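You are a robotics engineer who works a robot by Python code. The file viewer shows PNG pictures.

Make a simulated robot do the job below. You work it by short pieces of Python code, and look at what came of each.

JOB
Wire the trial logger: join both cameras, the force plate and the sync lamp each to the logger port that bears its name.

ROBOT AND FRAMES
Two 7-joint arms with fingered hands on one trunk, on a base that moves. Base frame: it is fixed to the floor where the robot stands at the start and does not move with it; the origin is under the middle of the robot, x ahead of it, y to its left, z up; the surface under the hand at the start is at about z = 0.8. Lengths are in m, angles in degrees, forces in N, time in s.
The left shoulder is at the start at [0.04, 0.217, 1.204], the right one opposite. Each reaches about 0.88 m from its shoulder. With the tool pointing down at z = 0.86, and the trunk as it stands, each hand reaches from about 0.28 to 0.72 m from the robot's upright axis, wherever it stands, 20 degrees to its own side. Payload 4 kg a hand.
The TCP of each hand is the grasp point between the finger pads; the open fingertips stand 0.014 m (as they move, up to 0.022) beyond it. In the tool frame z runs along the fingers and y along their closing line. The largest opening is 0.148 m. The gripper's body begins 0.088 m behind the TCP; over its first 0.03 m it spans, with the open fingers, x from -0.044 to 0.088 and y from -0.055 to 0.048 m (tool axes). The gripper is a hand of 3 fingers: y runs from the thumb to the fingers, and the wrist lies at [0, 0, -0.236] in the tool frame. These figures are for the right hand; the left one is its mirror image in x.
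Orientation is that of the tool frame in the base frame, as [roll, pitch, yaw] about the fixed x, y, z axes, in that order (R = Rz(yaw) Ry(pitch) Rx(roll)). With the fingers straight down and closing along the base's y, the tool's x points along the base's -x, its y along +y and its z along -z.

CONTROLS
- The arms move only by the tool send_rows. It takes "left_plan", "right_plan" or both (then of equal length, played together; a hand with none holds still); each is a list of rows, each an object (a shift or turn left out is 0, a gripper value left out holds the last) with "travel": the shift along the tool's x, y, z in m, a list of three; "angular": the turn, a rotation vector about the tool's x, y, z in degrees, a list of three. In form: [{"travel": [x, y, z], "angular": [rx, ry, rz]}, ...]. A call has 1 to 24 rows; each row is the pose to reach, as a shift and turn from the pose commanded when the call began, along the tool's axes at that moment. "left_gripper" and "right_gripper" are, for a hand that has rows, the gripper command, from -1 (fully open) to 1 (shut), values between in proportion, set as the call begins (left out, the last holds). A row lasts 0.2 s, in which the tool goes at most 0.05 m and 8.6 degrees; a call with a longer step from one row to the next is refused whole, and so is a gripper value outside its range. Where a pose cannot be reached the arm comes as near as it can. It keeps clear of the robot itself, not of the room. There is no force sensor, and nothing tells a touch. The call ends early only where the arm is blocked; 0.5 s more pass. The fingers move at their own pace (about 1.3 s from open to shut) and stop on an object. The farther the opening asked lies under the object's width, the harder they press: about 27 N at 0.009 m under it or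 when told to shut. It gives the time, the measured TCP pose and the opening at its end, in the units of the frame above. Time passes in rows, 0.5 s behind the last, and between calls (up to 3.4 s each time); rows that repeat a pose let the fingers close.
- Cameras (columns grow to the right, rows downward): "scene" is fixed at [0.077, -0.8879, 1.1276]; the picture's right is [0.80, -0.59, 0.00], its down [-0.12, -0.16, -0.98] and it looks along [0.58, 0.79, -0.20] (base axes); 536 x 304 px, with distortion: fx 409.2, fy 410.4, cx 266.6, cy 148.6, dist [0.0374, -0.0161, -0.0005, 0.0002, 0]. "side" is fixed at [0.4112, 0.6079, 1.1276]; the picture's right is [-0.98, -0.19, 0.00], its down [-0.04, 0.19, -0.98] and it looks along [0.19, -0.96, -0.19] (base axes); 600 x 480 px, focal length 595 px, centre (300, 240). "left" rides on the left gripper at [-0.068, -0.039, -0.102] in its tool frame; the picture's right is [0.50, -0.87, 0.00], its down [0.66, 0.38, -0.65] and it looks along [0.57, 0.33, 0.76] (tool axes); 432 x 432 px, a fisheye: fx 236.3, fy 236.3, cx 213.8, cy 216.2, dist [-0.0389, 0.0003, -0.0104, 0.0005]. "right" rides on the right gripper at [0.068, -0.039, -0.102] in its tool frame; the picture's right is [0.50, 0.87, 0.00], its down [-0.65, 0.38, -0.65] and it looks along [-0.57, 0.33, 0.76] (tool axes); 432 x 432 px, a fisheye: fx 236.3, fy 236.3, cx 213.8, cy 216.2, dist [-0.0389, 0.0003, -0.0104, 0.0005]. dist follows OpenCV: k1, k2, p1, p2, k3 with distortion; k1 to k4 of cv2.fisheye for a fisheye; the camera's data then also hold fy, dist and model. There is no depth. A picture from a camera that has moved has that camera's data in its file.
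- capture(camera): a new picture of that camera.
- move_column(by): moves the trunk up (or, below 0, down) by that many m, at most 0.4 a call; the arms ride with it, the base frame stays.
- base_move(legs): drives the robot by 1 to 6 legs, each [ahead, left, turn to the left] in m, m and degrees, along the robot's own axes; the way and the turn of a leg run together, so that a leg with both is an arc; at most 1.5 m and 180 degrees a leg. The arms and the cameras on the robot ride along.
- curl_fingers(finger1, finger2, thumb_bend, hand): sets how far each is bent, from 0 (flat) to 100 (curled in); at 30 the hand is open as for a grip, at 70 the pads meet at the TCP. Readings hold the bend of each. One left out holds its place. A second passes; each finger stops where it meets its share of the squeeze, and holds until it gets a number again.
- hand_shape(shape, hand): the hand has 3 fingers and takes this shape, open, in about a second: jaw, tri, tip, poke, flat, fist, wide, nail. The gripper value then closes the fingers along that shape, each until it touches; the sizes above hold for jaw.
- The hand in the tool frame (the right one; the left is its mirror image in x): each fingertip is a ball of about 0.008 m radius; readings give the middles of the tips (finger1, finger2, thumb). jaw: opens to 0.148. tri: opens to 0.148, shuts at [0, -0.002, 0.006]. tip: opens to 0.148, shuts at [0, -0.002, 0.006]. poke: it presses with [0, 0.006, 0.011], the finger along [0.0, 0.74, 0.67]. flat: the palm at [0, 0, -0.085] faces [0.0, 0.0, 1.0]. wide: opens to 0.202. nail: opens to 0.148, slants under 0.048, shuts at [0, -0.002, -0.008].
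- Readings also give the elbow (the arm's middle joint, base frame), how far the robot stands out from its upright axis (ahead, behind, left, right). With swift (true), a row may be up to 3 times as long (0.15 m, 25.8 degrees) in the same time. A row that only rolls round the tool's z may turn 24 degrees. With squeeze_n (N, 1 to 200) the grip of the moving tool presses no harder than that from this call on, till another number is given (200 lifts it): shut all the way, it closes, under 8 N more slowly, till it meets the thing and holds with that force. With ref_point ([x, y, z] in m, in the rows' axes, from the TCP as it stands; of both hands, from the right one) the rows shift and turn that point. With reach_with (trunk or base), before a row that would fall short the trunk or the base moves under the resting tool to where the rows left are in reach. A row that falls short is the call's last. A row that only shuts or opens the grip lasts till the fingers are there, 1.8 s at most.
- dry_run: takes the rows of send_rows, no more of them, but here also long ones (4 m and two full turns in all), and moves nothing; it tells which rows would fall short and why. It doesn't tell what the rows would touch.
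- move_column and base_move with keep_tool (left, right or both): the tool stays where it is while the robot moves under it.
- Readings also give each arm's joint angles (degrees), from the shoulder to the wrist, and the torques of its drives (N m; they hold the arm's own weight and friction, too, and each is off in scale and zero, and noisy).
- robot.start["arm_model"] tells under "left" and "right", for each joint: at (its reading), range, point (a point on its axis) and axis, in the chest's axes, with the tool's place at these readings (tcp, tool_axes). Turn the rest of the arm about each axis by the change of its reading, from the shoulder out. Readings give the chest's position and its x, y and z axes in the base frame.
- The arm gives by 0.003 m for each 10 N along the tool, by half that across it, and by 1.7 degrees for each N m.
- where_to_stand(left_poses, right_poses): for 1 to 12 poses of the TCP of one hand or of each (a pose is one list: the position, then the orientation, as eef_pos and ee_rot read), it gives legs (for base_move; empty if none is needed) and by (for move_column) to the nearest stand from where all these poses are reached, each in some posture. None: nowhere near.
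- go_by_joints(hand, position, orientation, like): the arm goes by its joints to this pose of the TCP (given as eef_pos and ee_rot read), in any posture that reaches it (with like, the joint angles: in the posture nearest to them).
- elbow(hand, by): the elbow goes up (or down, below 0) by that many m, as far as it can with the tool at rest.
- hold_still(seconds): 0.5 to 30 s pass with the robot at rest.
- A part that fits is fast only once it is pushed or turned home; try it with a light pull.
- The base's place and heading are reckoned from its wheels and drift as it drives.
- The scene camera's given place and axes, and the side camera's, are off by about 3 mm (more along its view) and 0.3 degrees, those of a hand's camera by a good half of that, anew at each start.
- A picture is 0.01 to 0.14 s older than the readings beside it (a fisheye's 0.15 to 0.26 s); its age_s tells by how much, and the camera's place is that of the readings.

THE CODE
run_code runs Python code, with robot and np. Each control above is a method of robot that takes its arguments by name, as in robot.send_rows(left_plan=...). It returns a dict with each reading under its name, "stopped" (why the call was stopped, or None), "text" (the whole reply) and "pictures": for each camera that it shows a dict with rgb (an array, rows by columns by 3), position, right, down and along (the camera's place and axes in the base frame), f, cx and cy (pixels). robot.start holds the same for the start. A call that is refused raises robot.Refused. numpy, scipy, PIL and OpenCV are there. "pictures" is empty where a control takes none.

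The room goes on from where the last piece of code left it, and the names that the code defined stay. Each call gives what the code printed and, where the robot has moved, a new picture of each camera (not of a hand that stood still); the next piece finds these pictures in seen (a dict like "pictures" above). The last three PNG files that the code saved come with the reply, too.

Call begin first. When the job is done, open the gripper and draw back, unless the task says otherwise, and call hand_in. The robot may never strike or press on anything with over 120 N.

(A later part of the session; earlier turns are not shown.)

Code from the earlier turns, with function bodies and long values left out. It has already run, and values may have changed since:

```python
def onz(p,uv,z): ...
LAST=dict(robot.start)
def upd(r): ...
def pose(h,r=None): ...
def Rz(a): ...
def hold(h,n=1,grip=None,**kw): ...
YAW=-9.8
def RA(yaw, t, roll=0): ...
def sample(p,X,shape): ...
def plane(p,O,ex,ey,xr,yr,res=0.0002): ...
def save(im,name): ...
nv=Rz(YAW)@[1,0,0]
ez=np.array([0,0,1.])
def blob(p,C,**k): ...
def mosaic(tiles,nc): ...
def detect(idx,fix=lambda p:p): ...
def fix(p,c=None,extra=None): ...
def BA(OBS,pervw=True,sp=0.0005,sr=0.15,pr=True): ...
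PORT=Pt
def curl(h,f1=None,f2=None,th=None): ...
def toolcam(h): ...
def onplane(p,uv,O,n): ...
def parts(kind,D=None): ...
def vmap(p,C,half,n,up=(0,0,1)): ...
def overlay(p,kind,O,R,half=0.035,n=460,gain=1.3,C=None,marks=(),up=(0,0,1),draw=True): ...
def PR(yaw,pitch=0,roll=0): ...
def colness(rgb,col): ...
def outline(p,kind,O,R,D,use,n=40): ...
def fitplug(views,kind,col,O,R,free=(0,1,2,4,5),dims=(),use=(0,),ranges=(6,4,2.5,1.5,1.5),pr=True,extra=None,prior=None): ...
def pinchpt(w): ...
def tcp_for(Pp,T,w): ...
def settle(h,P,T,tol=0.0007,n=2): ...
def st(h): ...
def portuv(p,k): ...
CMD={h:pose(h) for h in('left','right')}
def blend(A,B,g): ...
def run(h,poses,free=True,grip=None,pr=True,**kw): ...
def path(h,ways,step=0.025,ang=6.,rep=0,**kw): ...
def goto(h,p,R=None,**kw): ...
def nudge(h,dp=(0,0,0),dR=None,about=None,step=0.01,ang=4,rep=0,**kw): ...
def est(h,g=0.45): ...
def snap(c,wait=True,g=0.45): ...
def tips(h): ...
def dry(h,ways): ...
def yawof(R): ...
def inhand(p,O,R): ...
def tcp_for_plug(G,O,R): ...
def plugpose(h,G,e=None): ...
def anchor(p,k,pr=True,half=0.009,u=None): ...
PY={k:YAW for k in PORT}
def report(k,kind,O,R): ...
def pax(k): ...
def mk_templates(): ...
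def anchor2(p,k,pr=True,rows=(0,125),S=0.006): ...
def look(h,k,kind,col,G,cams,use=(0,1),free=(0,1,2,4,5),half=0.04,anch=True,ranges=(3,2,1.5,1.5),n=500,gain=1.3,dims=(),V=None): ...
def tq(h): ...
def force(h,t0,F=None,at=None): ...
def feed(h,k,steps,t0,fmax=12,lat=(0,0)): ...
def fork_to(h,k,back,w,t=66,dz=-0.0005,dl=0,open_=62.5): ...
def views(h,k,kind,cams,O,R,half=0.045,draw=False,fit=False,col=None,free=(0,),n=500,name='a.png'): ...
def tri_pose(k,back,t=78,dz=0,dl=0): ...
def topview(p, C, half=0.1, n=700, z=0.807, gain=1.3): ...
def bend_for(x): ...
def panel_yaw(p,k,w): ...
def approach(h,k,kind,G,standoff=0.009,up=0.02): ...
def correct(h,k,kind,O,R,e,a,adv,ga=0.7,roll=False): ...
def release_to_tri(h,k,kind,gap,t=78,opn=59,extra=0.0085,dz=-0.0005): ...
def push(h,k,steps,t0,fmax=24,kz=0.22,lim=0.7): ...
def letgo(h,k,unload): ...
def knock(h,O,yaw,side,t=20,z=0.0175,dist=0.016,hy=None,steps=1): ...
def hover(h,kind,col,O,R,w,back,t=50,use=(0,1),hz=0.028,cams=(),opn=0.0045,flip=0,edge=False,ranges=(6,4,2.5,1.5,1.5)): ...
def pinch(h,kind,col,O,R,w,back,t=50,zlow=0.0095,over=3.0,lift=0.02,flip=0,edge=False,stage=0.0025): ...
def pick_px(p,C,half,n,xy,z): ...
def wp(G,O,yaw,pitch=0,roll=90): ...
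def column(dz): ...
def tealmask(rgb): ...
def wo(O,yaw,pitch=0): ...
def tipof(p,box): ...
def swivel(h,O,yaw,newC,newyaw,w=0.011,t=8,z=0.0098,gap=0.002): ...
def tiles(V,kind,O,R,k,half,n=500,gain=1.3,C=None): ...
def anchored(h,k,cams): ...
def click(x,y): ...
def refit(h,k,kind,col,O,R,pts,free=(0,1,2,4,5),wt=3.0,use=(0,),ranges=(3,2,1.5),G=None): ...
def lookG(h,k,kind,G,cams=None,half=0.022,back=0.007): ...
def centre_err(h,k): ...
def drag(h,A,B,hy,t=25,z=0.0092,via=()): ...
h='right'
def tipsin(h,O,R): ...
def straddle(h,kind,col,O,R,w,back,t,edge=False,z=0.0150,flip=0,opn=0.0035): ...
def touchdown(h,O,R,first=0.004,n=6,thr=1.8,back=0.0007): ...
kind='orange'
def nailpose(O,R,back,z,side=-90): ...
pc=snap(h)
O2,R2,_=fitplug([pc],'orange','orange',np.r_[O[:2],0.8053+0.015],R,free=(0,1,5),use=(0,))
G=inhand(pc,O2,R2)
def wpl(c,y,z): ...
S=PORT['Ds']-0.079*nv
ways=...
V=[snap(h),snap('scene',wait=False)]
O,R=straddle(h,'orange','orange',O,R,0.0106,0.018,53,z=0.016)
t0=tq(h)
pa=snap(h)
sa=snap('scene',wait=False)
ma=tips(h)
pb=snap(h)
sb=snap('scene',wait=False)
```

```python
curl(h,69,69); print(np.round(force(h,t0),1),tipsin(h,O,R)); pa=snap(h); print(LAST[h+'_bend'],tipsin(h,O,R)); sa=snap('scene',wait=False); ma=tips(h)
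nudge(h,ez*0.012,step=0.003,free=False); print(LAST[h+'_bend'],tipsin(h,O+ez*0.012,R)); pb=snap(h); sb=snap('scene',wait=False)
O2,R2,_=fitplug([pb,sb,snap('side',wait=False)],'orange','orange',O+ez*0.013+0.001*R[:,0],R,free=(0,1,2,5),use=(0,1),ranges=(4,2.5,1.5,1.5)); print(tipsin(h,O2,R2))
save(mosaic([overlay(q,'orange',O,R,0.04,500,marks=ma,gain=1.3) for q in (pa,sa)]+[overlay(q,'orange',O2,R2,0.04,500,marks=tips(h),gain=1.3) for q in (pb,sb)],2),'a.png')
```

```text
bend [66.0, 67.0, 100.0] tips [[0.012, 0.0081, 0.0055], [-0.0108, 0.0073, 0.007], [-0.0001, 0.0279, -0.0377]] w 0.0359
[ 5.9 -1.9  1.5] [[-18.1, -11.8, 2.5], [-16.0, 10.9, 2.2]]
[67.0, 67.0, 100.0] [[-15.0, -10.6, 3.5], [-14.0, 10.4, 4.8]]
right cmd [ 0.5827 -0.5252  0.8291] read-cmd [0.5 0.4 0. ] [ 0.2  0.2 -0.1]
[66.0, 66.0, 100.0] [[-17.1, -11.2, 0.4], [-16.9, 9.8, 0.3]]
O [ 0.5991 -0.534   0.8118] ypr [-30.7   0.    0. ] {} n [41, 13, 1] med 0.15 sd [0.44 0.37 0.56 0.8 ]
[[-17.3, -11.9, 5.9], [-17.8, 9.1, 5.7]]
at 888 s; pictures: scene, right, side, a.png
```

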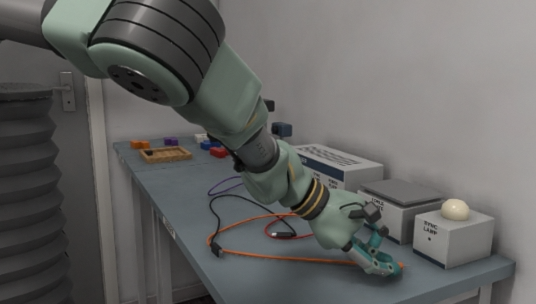

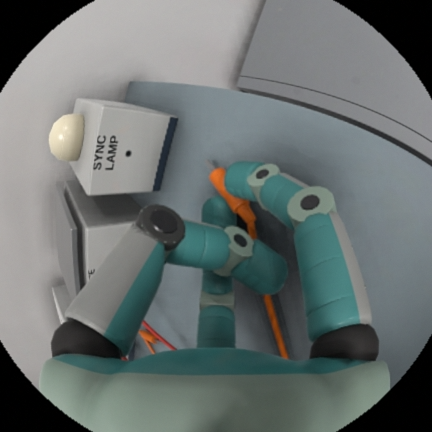

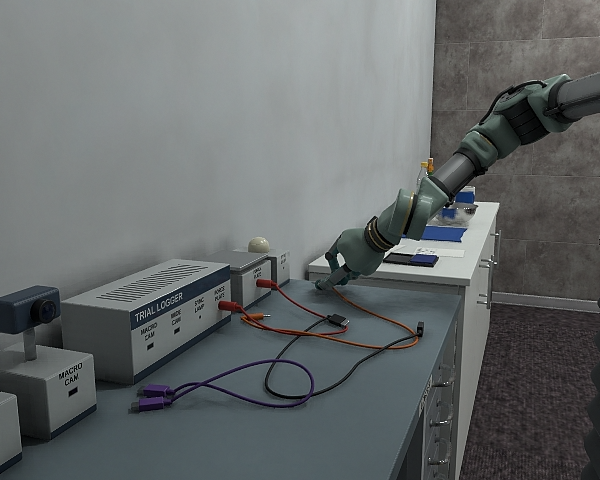

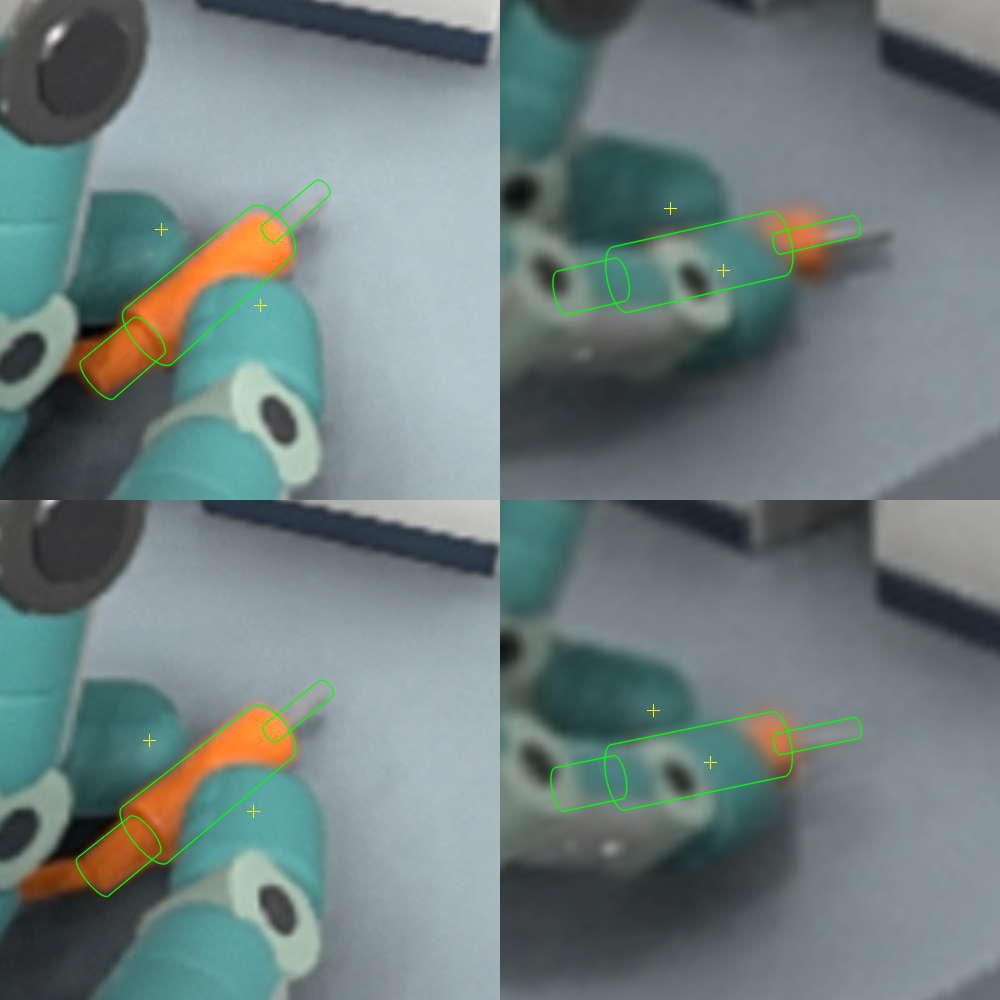

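```python
G=inhand(pb,O2,R2); k='Ds'
P,T=tcp_for_plug(G,PORT[k]-(0.014+0.008)*nv,PR(PY[k]))
path(h,[(P-0.02*nv,T),(P,T)],step=0.008,ang=4); print(LAST[h+'_bend'],LAST[h+'_fingertips'][:2],LAST['time'])
G,O,R,e,a=look(h,k,kind,'orange',G,[h,'side','scene'],half=0.03,ranges=(3,2,1.5,1.5)); print(tipsin(h,O,R))
```

```text
right cmd [ 0.6263 -0.5318  0.8566] read-cmd [-0.2 -2.1 -2. ] [0.2 0.2 0. ]
[69.0, 68.0, 100.0] [[0.0102, 0.003, 0.006], [-0.0123, 0.0023, 0.0054]] 890.0
right anchor shift mm [-0.6 -2.3 -2.1] ncc 0.97
O [ 0.6437 -0.5387  0.836 ] ypr [-8.7 -0.5  0.1] {} n [5, 0, 0] med 0.00 sd [16.66  7.95 14.68 14.9   9.56]
tip (ahead,left,up) mm [-8.03 -4.5  -3.59] yaw,pitch(down+),roll [ 1.1 -0.5  0.1]
in hand [ 1.5  3.4 25.6] change [1.7 0.7 0.6] [ 1.1 -0.6 -0. ]
[[-15.5, -1.5, 14.2], [-16.8, 9.4, 12.9]]
at 891 s; pictures: scene, right, side, a.png
```

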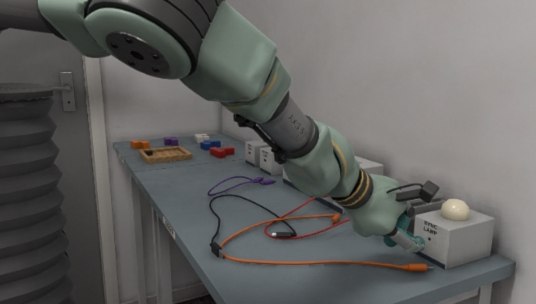

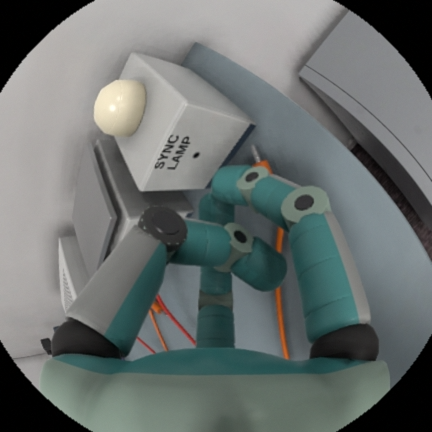

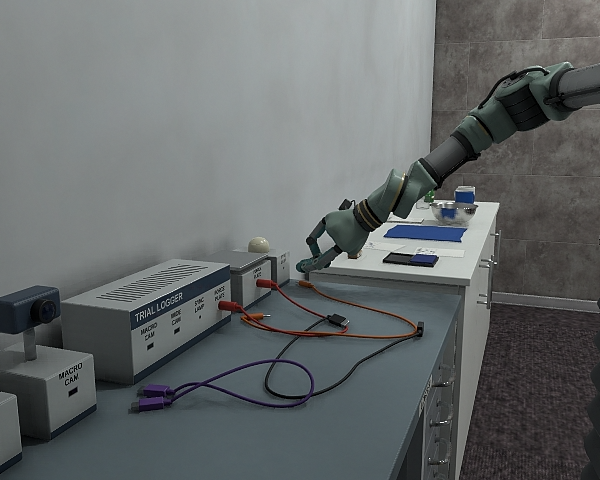

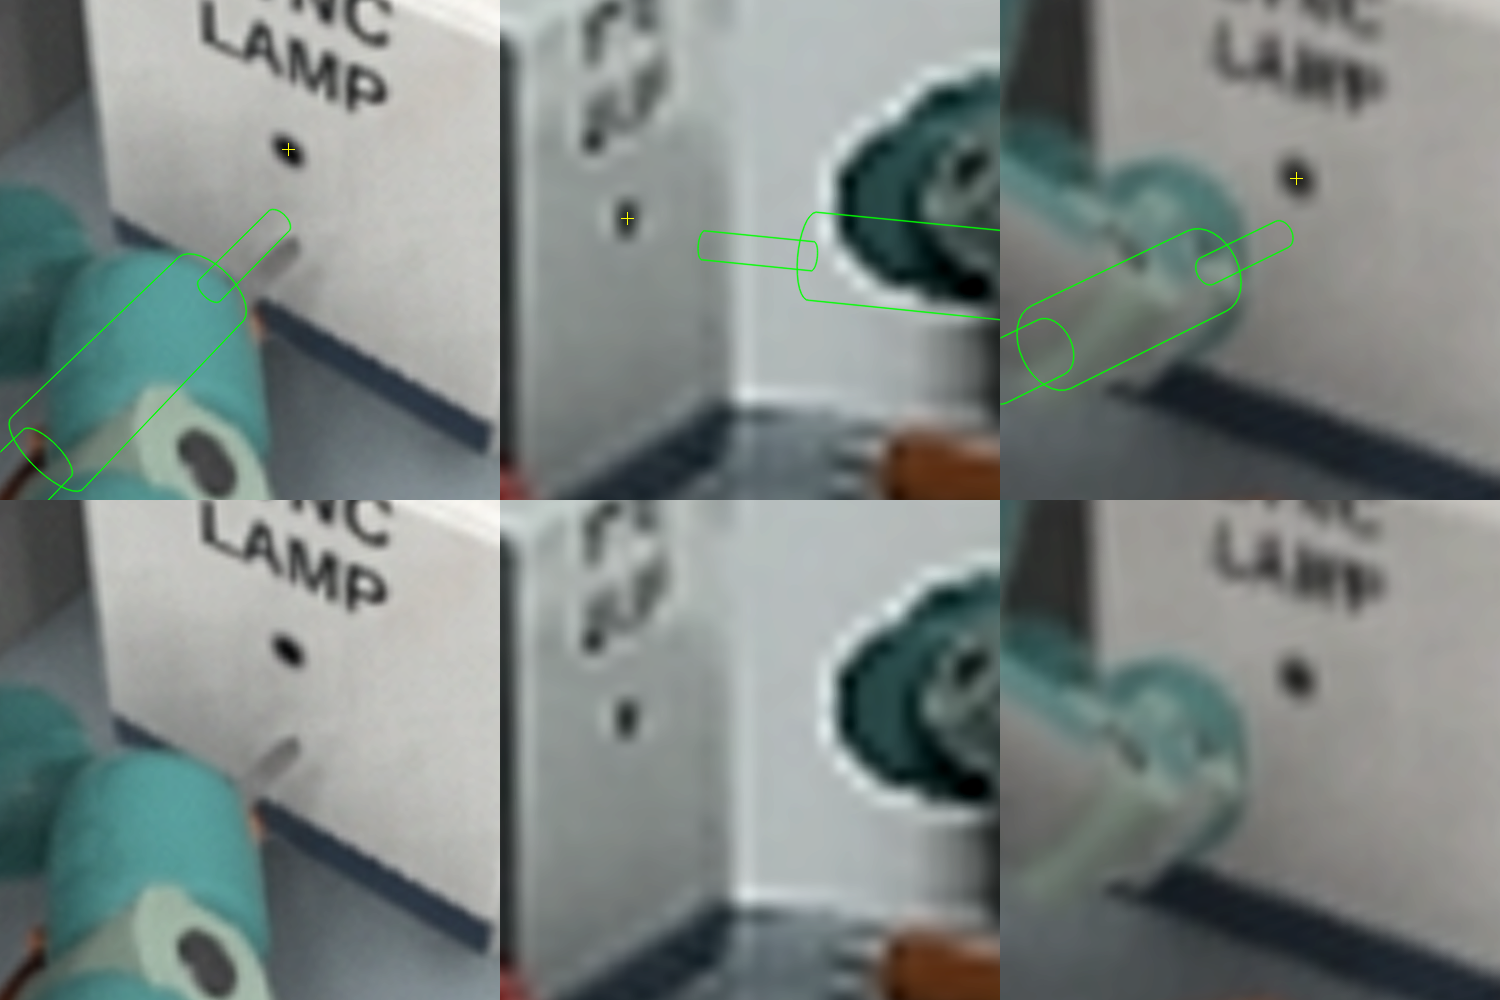

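```python
nudge(h,-nv*0.06+ez*0.03,step=0.015)
for sq in (200,20,8):
    curl(h,62,62,100); hold(h,1,squeeze_n=sq); print('SQ',sq)
    curl(h,72.5,72.5)
    for i in range(5):
        upd(robot.hold_still(seconds=0.5)); print('  ',LAST[h+'_bend'],LAST[h+'_fingertips'][:2])
curl(h,62,62,100)
```

```text
right cmd [ 0.5669 -0.5216  0.8868] read-cmd [-1.5 -0.6  1.5] [0.1 0.2 0. ]
bend [62.0, 62.0, 100.0] tips [[0.02, 0.0115, 0.0055], [-0.0183, 0.0114, 0.0063], [0.0004, 0.0288, -0.0388]] w 0.0363
SQ 200
bend [71.0, 71.0, 100.0] tips [[0.0056, 0.0038, 0.0047], [-0.0071, 0.0027, 0.0054], [0.0005, 0.0277, -0.0406]] w 0.037
   [71.0, 71.0, 100.0] [[0.0056, 0.0038, 0.0047], [-0.0071, 0.0027, 0.0054]]
   [71.0, 71.0, 100.0] [[0.0056, 0.0038, 0.0047], [-0.0071, 0.0027, 0.0054]]
   [71.0, 71.0, 100.0] [[0.0056, 0.0038, 0.0047], [-0.0071, 0.0027, 0.0054]]
   [71.0, 71.0, 100.0] [[0.0056, 0.0038, 0.0047], [-0.0071, 0.0027, 0.0054]]
   [71.0, 71.0, 100.0] [[0.0056, 0.0038, 0.0047], [-0.0071, 0.0027, 0.0054]]
bend [62.0, 62.0, 100.0] tips [[0.0198, 0.0109, 0.0065], [-0.0187, 0.0101, 0.0063], [0.0, 0.0284, -0.0388]] w 0.0368
SQ 20
bend [71.0, 71.0, 100.0] tips [[0.0072, 0.0036, 0.0047], [-0.0073, 0.0027, 0.0039], [0.0003, 0.0293, -0.0382]] w 0.0352
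   [71.0, 71.0, 100.0] [[0.0072, 0.0036, 0.0047], [-0.0065, 0.0034, 0.0052]]
   [71.0, 71.0, 100.0] [[0.0072, 0.0036, 0.0047], [-0.0065, 0.0034, 0.0052]]
   [71.0, 71.0, 100.0] [[0.0072, 0.0036, 0.0047], [-0.0065, 0.0034, 0.0052]]
   [71.0, 71.0, 100.0] [[0.0072, 0.0036, 0.0047], [-0.0065, 0.0034, 0.0052]]
   [71.0, 71.0, 100.0] [[0.0072, 0.0036, 0.0047], [-0.0065, 0.0034, 0.0052]]
bend [62.0, 62.0, 100.0] tips [[0.0186, 0.0112, 0.0064], [-0.0203, 0.0111, 0.0059], [0.0001, 0.0288, -0.0401]] w 0.0374
SQ 8
bend [69.0, 69.0, 100.0] tips [[0.0084, 0.0055, 0.005], [-0.0076, 0.0059, 0.0052], [-0.0001, 0.0286, -0.04]] w 0.0356
   [71.0, 71.0, 100.0] [[0.0068, 0.0028, 0.0037], [-0.0068, 0.0029, 0.0038]]
   [71.0, 71.0, 100.0] [[0.0071, 0.0032, 0.0051], [-0.0075, 0.0035, 0.0054]]
   [71.0, 71.0, 100.0] [[0.0071, 0.0032, 0.0051], [-0.0075, 0.0035, 0.0054]]
   [71.0, 71.0, 100.0] [[0.0071, 0.0032, 0.0051], [-0.0075, 0.0035, 0.0054]]
   [71.0, 71.0, 100.0] [[0.0071, 0.0032, 0.0051], [-0.0075, 0.0035, 0.0054]]
bend [65.0, 65.0, 100.0] tips [[0.0159, 0.0083, 0.0048], [-0.016, 0.0095, 0.005], [-0.0002, 0.0273, -0.0424]] w 0.0384
at 911 s; pictures: scene, right, side
```

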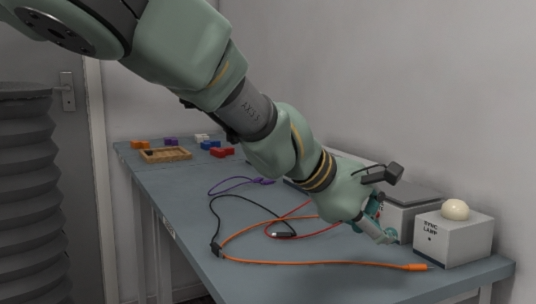

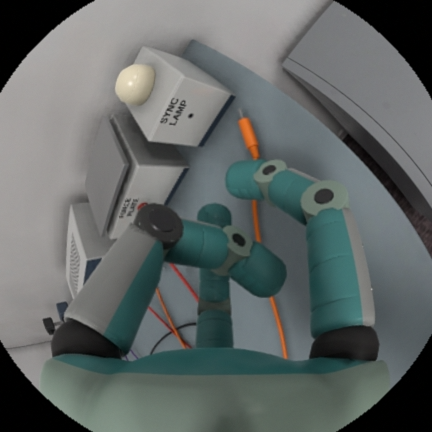

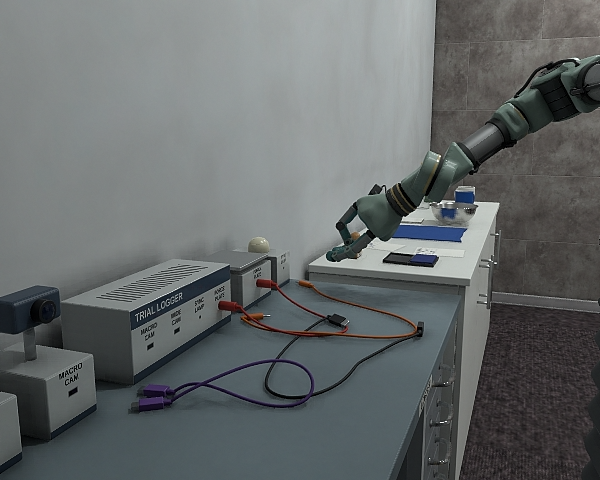

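```python
hold(h,1,squeeze_n=10); curl(h,62,62,100)
V=[snap(h),snap('scene',wait=False),snap('side',wait=False)]
X0=onz(V[0],(243,118),0.8053); X1=onz(V[0],(254,152),0.8053); print(X0,X1)
d=X0-X1; O,R,_=fitplug(V[:2],'orange','orange',X0,PR(np.degrees(np.arctan2(d[1],d[0]))),free=(0,1,5),use=(0,))
print('pin tip to panel',(PORT['Ds']-O-0.014*R[:,0])@nv)
save(np.hstack([overlay(q,'orange',O,R,0.05,600,gain=1.3) for q in V[:2]]),'a.png')
```

```text
bend [62.0, 62.0, 100.0] tips [[0.019, 0.0116, 0.0059], [-0.0198, 0.0108, 0.0065], [-0.0004, 0.0282, -0.0375]] w 0.0363
[ 0.6377 -0.5554  0.8053] [ 0.6093 -0.5343  0.8053]
O [ 0.6365 -0.5537  0.8053] ypr [-34.6   0.    0. ] {} n [60, 34] med 0.23 sd [0.21 0.2  0.81]
pin tip to panel 0.013876692783205353
at 913 s; pictures: scene, side, a.png
```

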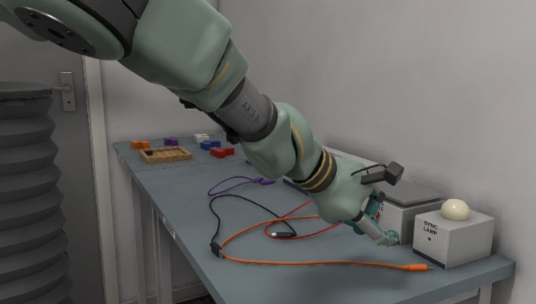

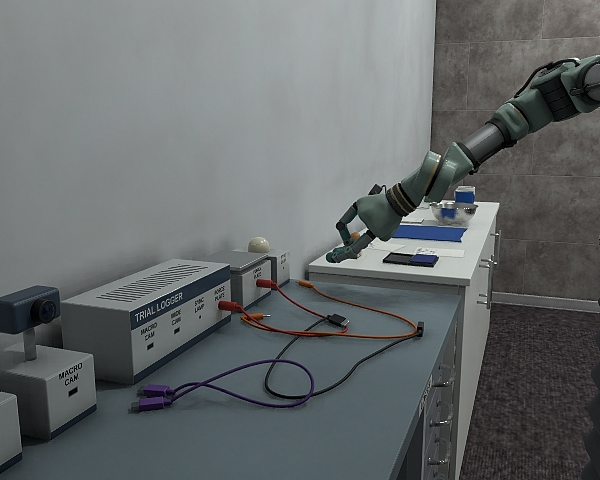

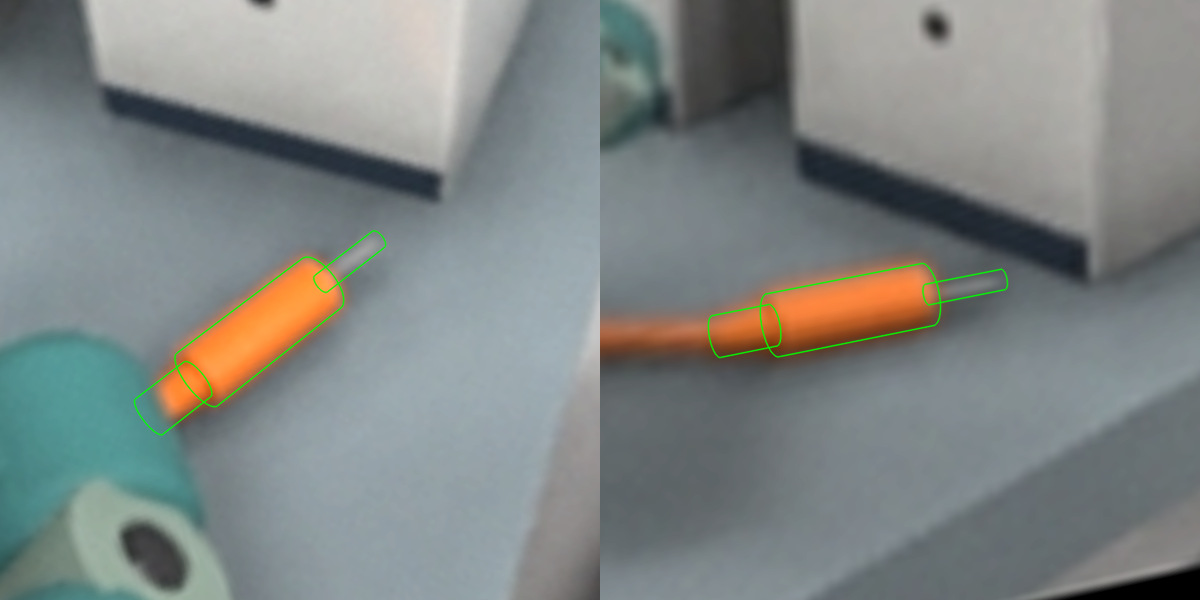

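```python
O,R=hover(h,'orange','orange',O,R,0.0106,0.018,t=52,cams=('scene',),hz=0.026,use=(0,),opn=0.004)
O,R=straddle(h,'orange','orange',O,R,0.0106,0.018,52,z=0.016)
nudge(h,-ez*0.003,free=False,step=0.002); print(tipsin(h,O,R))
curl(h,67.5,67.5); nudge(h,-ez*0.002,free=False,pr=False); t0=tq(h); print(tipsin(h,O,R))
for i in range(8):
    nudge(h,-ez*0.001,free=False,pr=False); f=force(h,t0)
    print(np.round(f,1),tipsin(h,O,R),LAST[h+'_bend'],np.round((pose(h)[0]-CMD[h][0])*1000,1),round(CMD[h][0][2],4))
    if f[2]>2.5: break
pa=snap(h)
hold(h,1,squeeze_n=8); curl(h,69,69); pb=snap(h); print(LAST[h+'_bend'],tipsin(h,O,R))
nudge(h,ez*0.009,step=0.003,free=False); PP=[]
for i in range(3):
    upd(robot.hold_still(seconds=0.7)); PP.append(snap(h)); print(LAST[h+'_bend'],LAST[h+'_fingertips'][:2])
sb=snap('scene',wait=False); sd=snap('side',wait=False)
O2,R2,_=fitplug([PP[-1],sb],'orange','orange',O+ez*0.008+0.001*R[:,0],R,free=(0,1,2,5),use=(0,),ranges=(4,2.5,1.5,1.5)); print(tipsin(h,O2,R2))
save(mosaic([overlay(q,'orange',O,R,0.04,500,gain=1.3) for q in (pa,pb)]+[overlay(q,'orange',O2,R2,0.04,500,marks=tips(h),gain=1.3) for q in (PP[0],PP[-1],sb,sd)],3),'a.png')
```

```text
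right cmd [ 0.622  -0.5438  0.8516] read-cmd [ 0.5 -0.5  2.7] [-0.3 -0.2  0.1]
bend [63.0, 63.0, 100.0] tips [[0.0178, 0.0103, 0.0065], [-0.0186, 0.0109, 0.0066], [-0.0004, 0.0282, -0.0375]] w 0.0361
right cmd [ 0.6222 -0.544   0.8362] read-cmd [ 1.4 -2.   0.1] [-0.1 -0.1 -0.1]
[78.2, 57.6, -115.6, 81.3, 34.1, -55.3, -57.8]
O [ 0.6348 -0.5516  0.8053] ypr [-36.4   0.    0. ] {} n [58, 0] med 0.13 sd [0.14 0.15 0.56]
O [ 0.6364 -0.5532  0.8053] ypr [-38.1   0.    0. ] {} n [62] med 0.19 sd [0.14 0.14 0.51]
centre err [ 1.8 -0.6  0. ] yaw err -1.9 [[-20.0, -18.5, 9.3], [-21.5, 17.8, 8.8]]
bend [64.0, 64.0, 100.0] tips [[0.0159, 0.0085, 0.0057], [-0.0174, 0.009, 0.0066], [-0.0002, 0.0277, -0.0378]] w 0.0363
right cmd [ 0.6224 -0.5419  0.8233] read-cmd [ 0.2 -0.2  0.9] [-0.2  0.1 -0. ]
[[-18.4, -15.7, 8.2], [-18.3, 17.6, 7.2]]
bend [67.0, 67.0, 100.0] tips [[0.0122, 0.0072, 0.0059], [-0.0122, 0.0069, 0.0064], [-0.0002, 0.0277, -0.0378]] w 0.0359
[[-15.2, -11.6, 7.7], [-16.0, 12.7, 6.5]]
[-0.1  0.3 -0.2] [[-16.2, -10.9, 6.2], [-16.7, 13.2, 5.8]] [67.0, 67.0, 100.0] [1.9 0.6 0.4] 0.8203
[ 0.8  0.5 -0.6] [[-16.7, -11.1, 4.8], [-16.8, 12.4, 5.9]] [67.0, 67.0, 100.0] [ 0.9  1.  -0.5] 0.8193
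[ 1.2 -0.3  0.3] [[-17.1, -10.5, 3.8], [-16.5, 12.4, 4.8]] [67.0, 67.0, 100.0] [ 1.3  0.5 -0.6] 0.8183
[ 2.8 -0.8  0.3] [[-17.1, -10.5, 3.1], [-16.6, 12.4, 4.2]] [67.0, 67.0, 100.0] [1.1 0.6 0.2] 0.8173
[-1.1  0.9  3.1] [[-17.1, -10.6, 2.5], [-16.5, 12.3, 3.6]] [67.0, 67.0, 100.0] [1.2 0.4 1.1] 0.8163
bend [67.0, 67.0, 100.0] tips [[0.0124, 0.006, 0.0064], [-0.0094, 0.0052, 0.0077], [-0.0008, 0.0272, -0.0434]] w 0.0404
[67.0, 67.0, 100.0] [[-17.0, -11.3, 2.3], [-15.7, 10.5, 2.1]]
right cmd [ 0.6224 -0.5419  0.8253] read-cmd [ 0.6 -0.7 -0.5] [-0.1  0.1 -0.1]
[66.0, 66.0, 100.0] [[0.012, 0.0079, 0.008], [-0.0097, 0.0078, 0.0085]]
[66.0, 66.0, 100.0] [[0.012, 0.0079, 0.008], [-0.0097, 0.0078, 0.0085]]
[66.0, 66.0, 100.0] [[0.012, 0.0079, 0.008], [-0.0097, 0.0078, 0.0085]]
O [ 0.638  -0.5513  0.8067] ypr [-3.1  0.   0. ] {} n [25, 10] med 0.25 sd [0.86 0.28 0.89 4.34]
[[-21.4, -2.4, 7.2], [-8.7, 15.2, 6.9]]
at 936 s; pictures: scene, right, side, b.png, a.png
```

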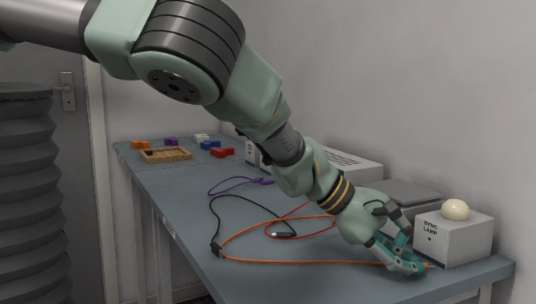

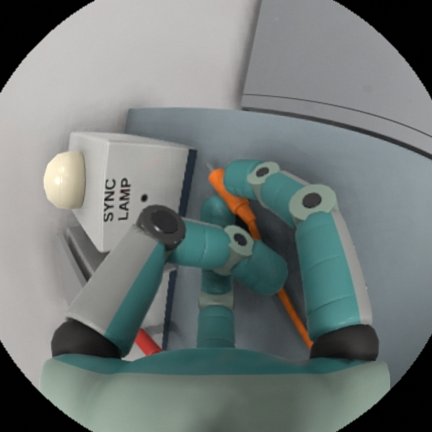

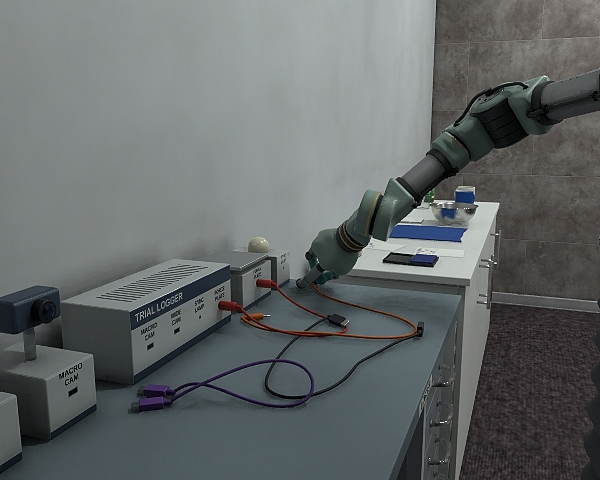

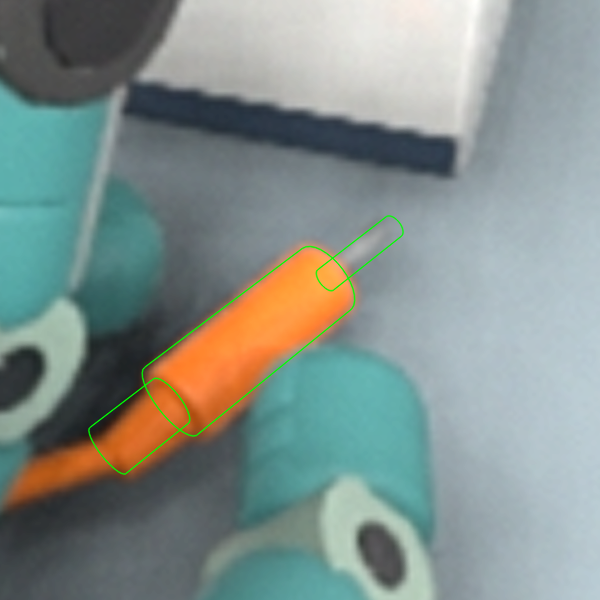

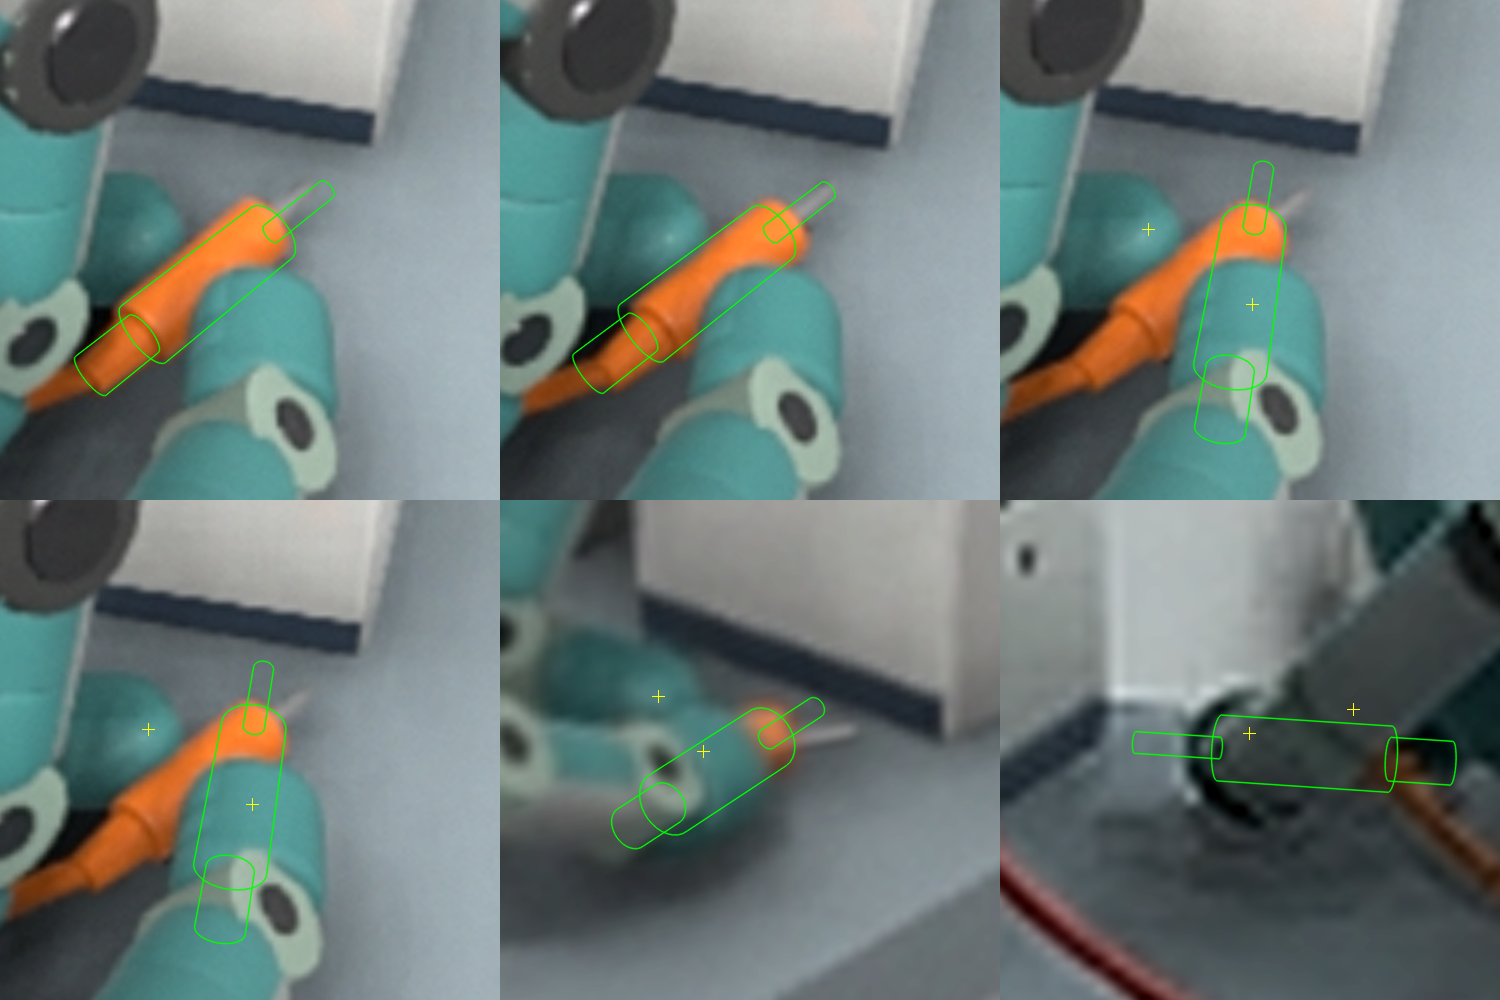

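```python
zt=tips(h)[:2,2].mean()
O2,R2,_=fitplug([PP[-1]],'orange','orange',np.r_[O[:2],zt-0.003],R,free=(0,1,5),use=(0,),ranges=(2.5,1.5,1.5)); print(tipsin(h,O2,R2))
G=inhand(PP[-1],O2,R2); print(G[0]*1000)
P,T=tcp_for_plug(G,PORT[k]-(0.014+0.008)*nv,PR(PY[k]))
path(h,[(CMD[h][0]+ez*0.01-0.01*nv,CMD[h][1]),(P-0.012*nv,T),(P,T)],step=0.006,ang=4); print(LAST[h+'_bend'],LAST[h+'_fingertips'][:2],LAST['time'])
O,R,e,a=lookG(h,k,kind,G,half=0.03,back=0.018); print(LAST[h+'_bend'],LAST[h+'_fingertips'][:2])
```

```text
O [ 0.6339 -0.5529  0.8107] ypr [-39.5   0.    0. ] {} n [37] med 0.11 sd [0.12 0.14 0.79]
[[-13.6, -10.9, 3.1], [-13.8, 10.8, 2.9]]
[ 1.5421  1.7635 20.9239]
right cmd [ 0.6295 -0.5302  0.8538] read-cmd [ 0.4  0.4 -0.8] [ 0.3 -0.   0. ]
[66.0, 66.0, 100.0] [[0.012, 0.0079, 0.008], [-0.0106, 0.0079, 0.0083]] 938.8
right anchor shift mm [-0.5 -1.3 -1.3] ncc 0.97
tip (ahead,left,up) mm [-8.13 -1.12 -1.61] yaw,pitch(down+),roll [-0.   0.   0.1]
[66.0, 66.0, 100.0] [[0.012, 0.0079, 0.008], [-0.0106, 0.0079, 0.0083]]
at 939 s; pictures: scene, right, side, a.png
```

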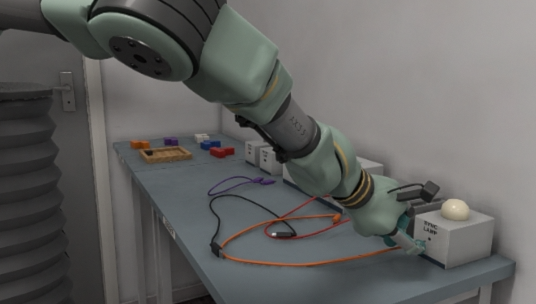

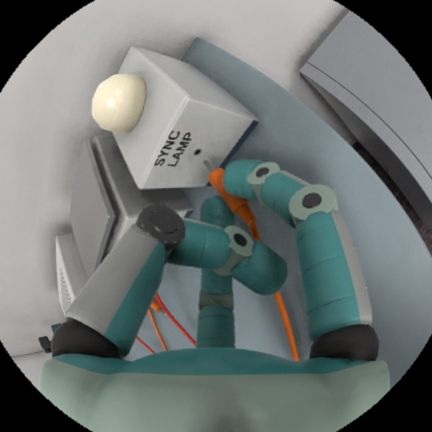

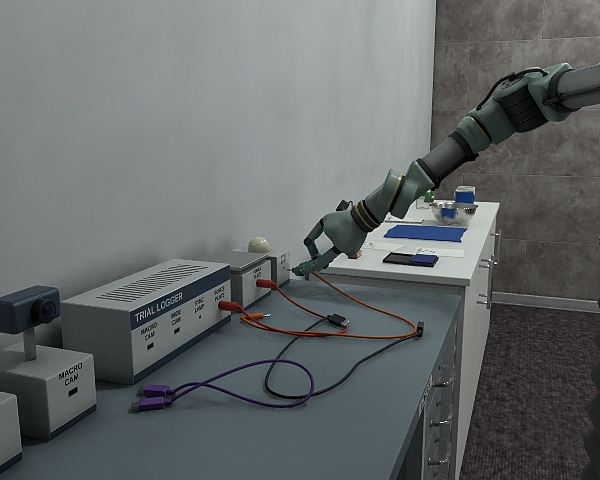

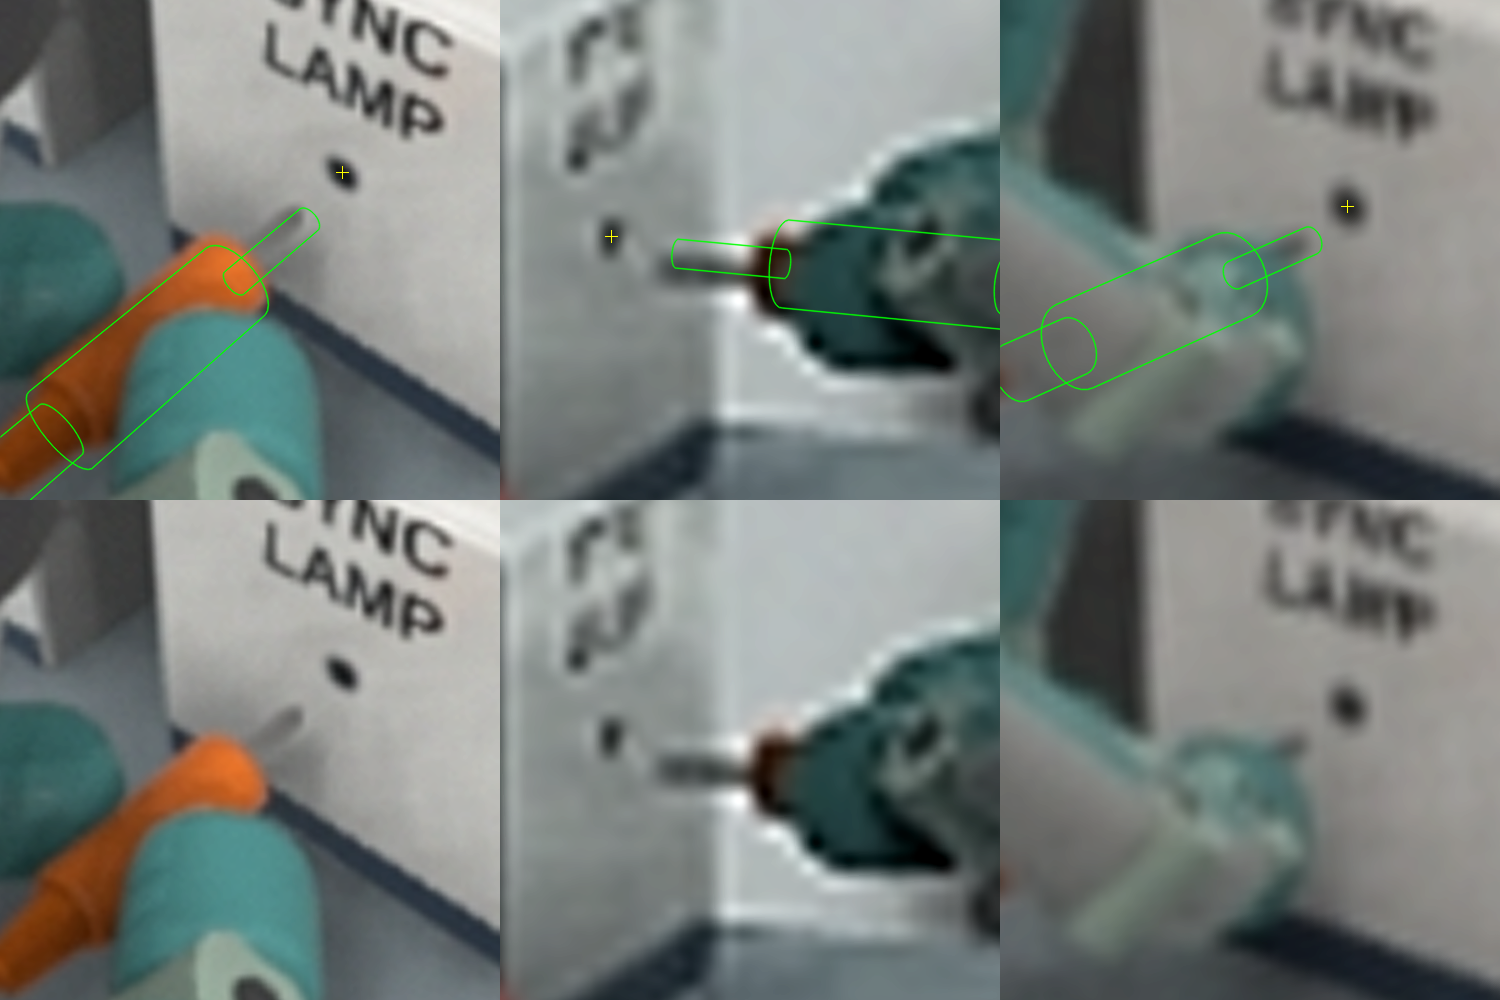

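```python
G,O,R,e,a=refit(h,k,kind,'orange',O,R,[((301,213),(14,0,0)),((657,268),(14,0,0)),((1304,241),(14,0,0)),((764,274),(0,0,0))])
print(G[0]*1000)
import shutil; shutil.copy('a.png','b.png')
correct(h,k,kind,O,R,e,a,-e[0]-0.003,ga=0.8)
O,R,e,a=lookG(h,k,kind,G,half=0.02,back=0.010); print(LAST[h+'_bend'],LAST[h+'_fingertips'][:2])
```

```text
O [ 0.6463 -0.5334  0.8369] ypr [-8.1  2.1  0.2] {} n [38, 5, 0] med 0.13 sd [0.26 0.22 0.31 0.88 0.71]
pt res [-0.1 -0.  -0.1  0.1  0.   0.2  0.1  0.1]
tip (ahead,left,up) mm [-6.39  1.35 -3.32] yaw,pitch(down+),roll [1.7 2.1 0.2]
[-0.4467  1.5976 23.0905]
right cmd [ 0.6323 -0.5313  0.8562] read-cmd [ 0.1  0.5 -1.4] [-0.   0.1  0.1]
right anchor shift mm [-0.5 -0.7 -1. ] ncc 0.97
tip (ahead,left,up) mm [-3.25  0.6   0.02] yaw,pitch(down+),roll [0.4 0.4 0.1]
[66.0, 66.0, 100.0] [[0.012, 0.0079, 0.008], [-0.0106, 0.0079, 0.0083]]
at 941 s; pictures: scene, side, b.png, a.png
```

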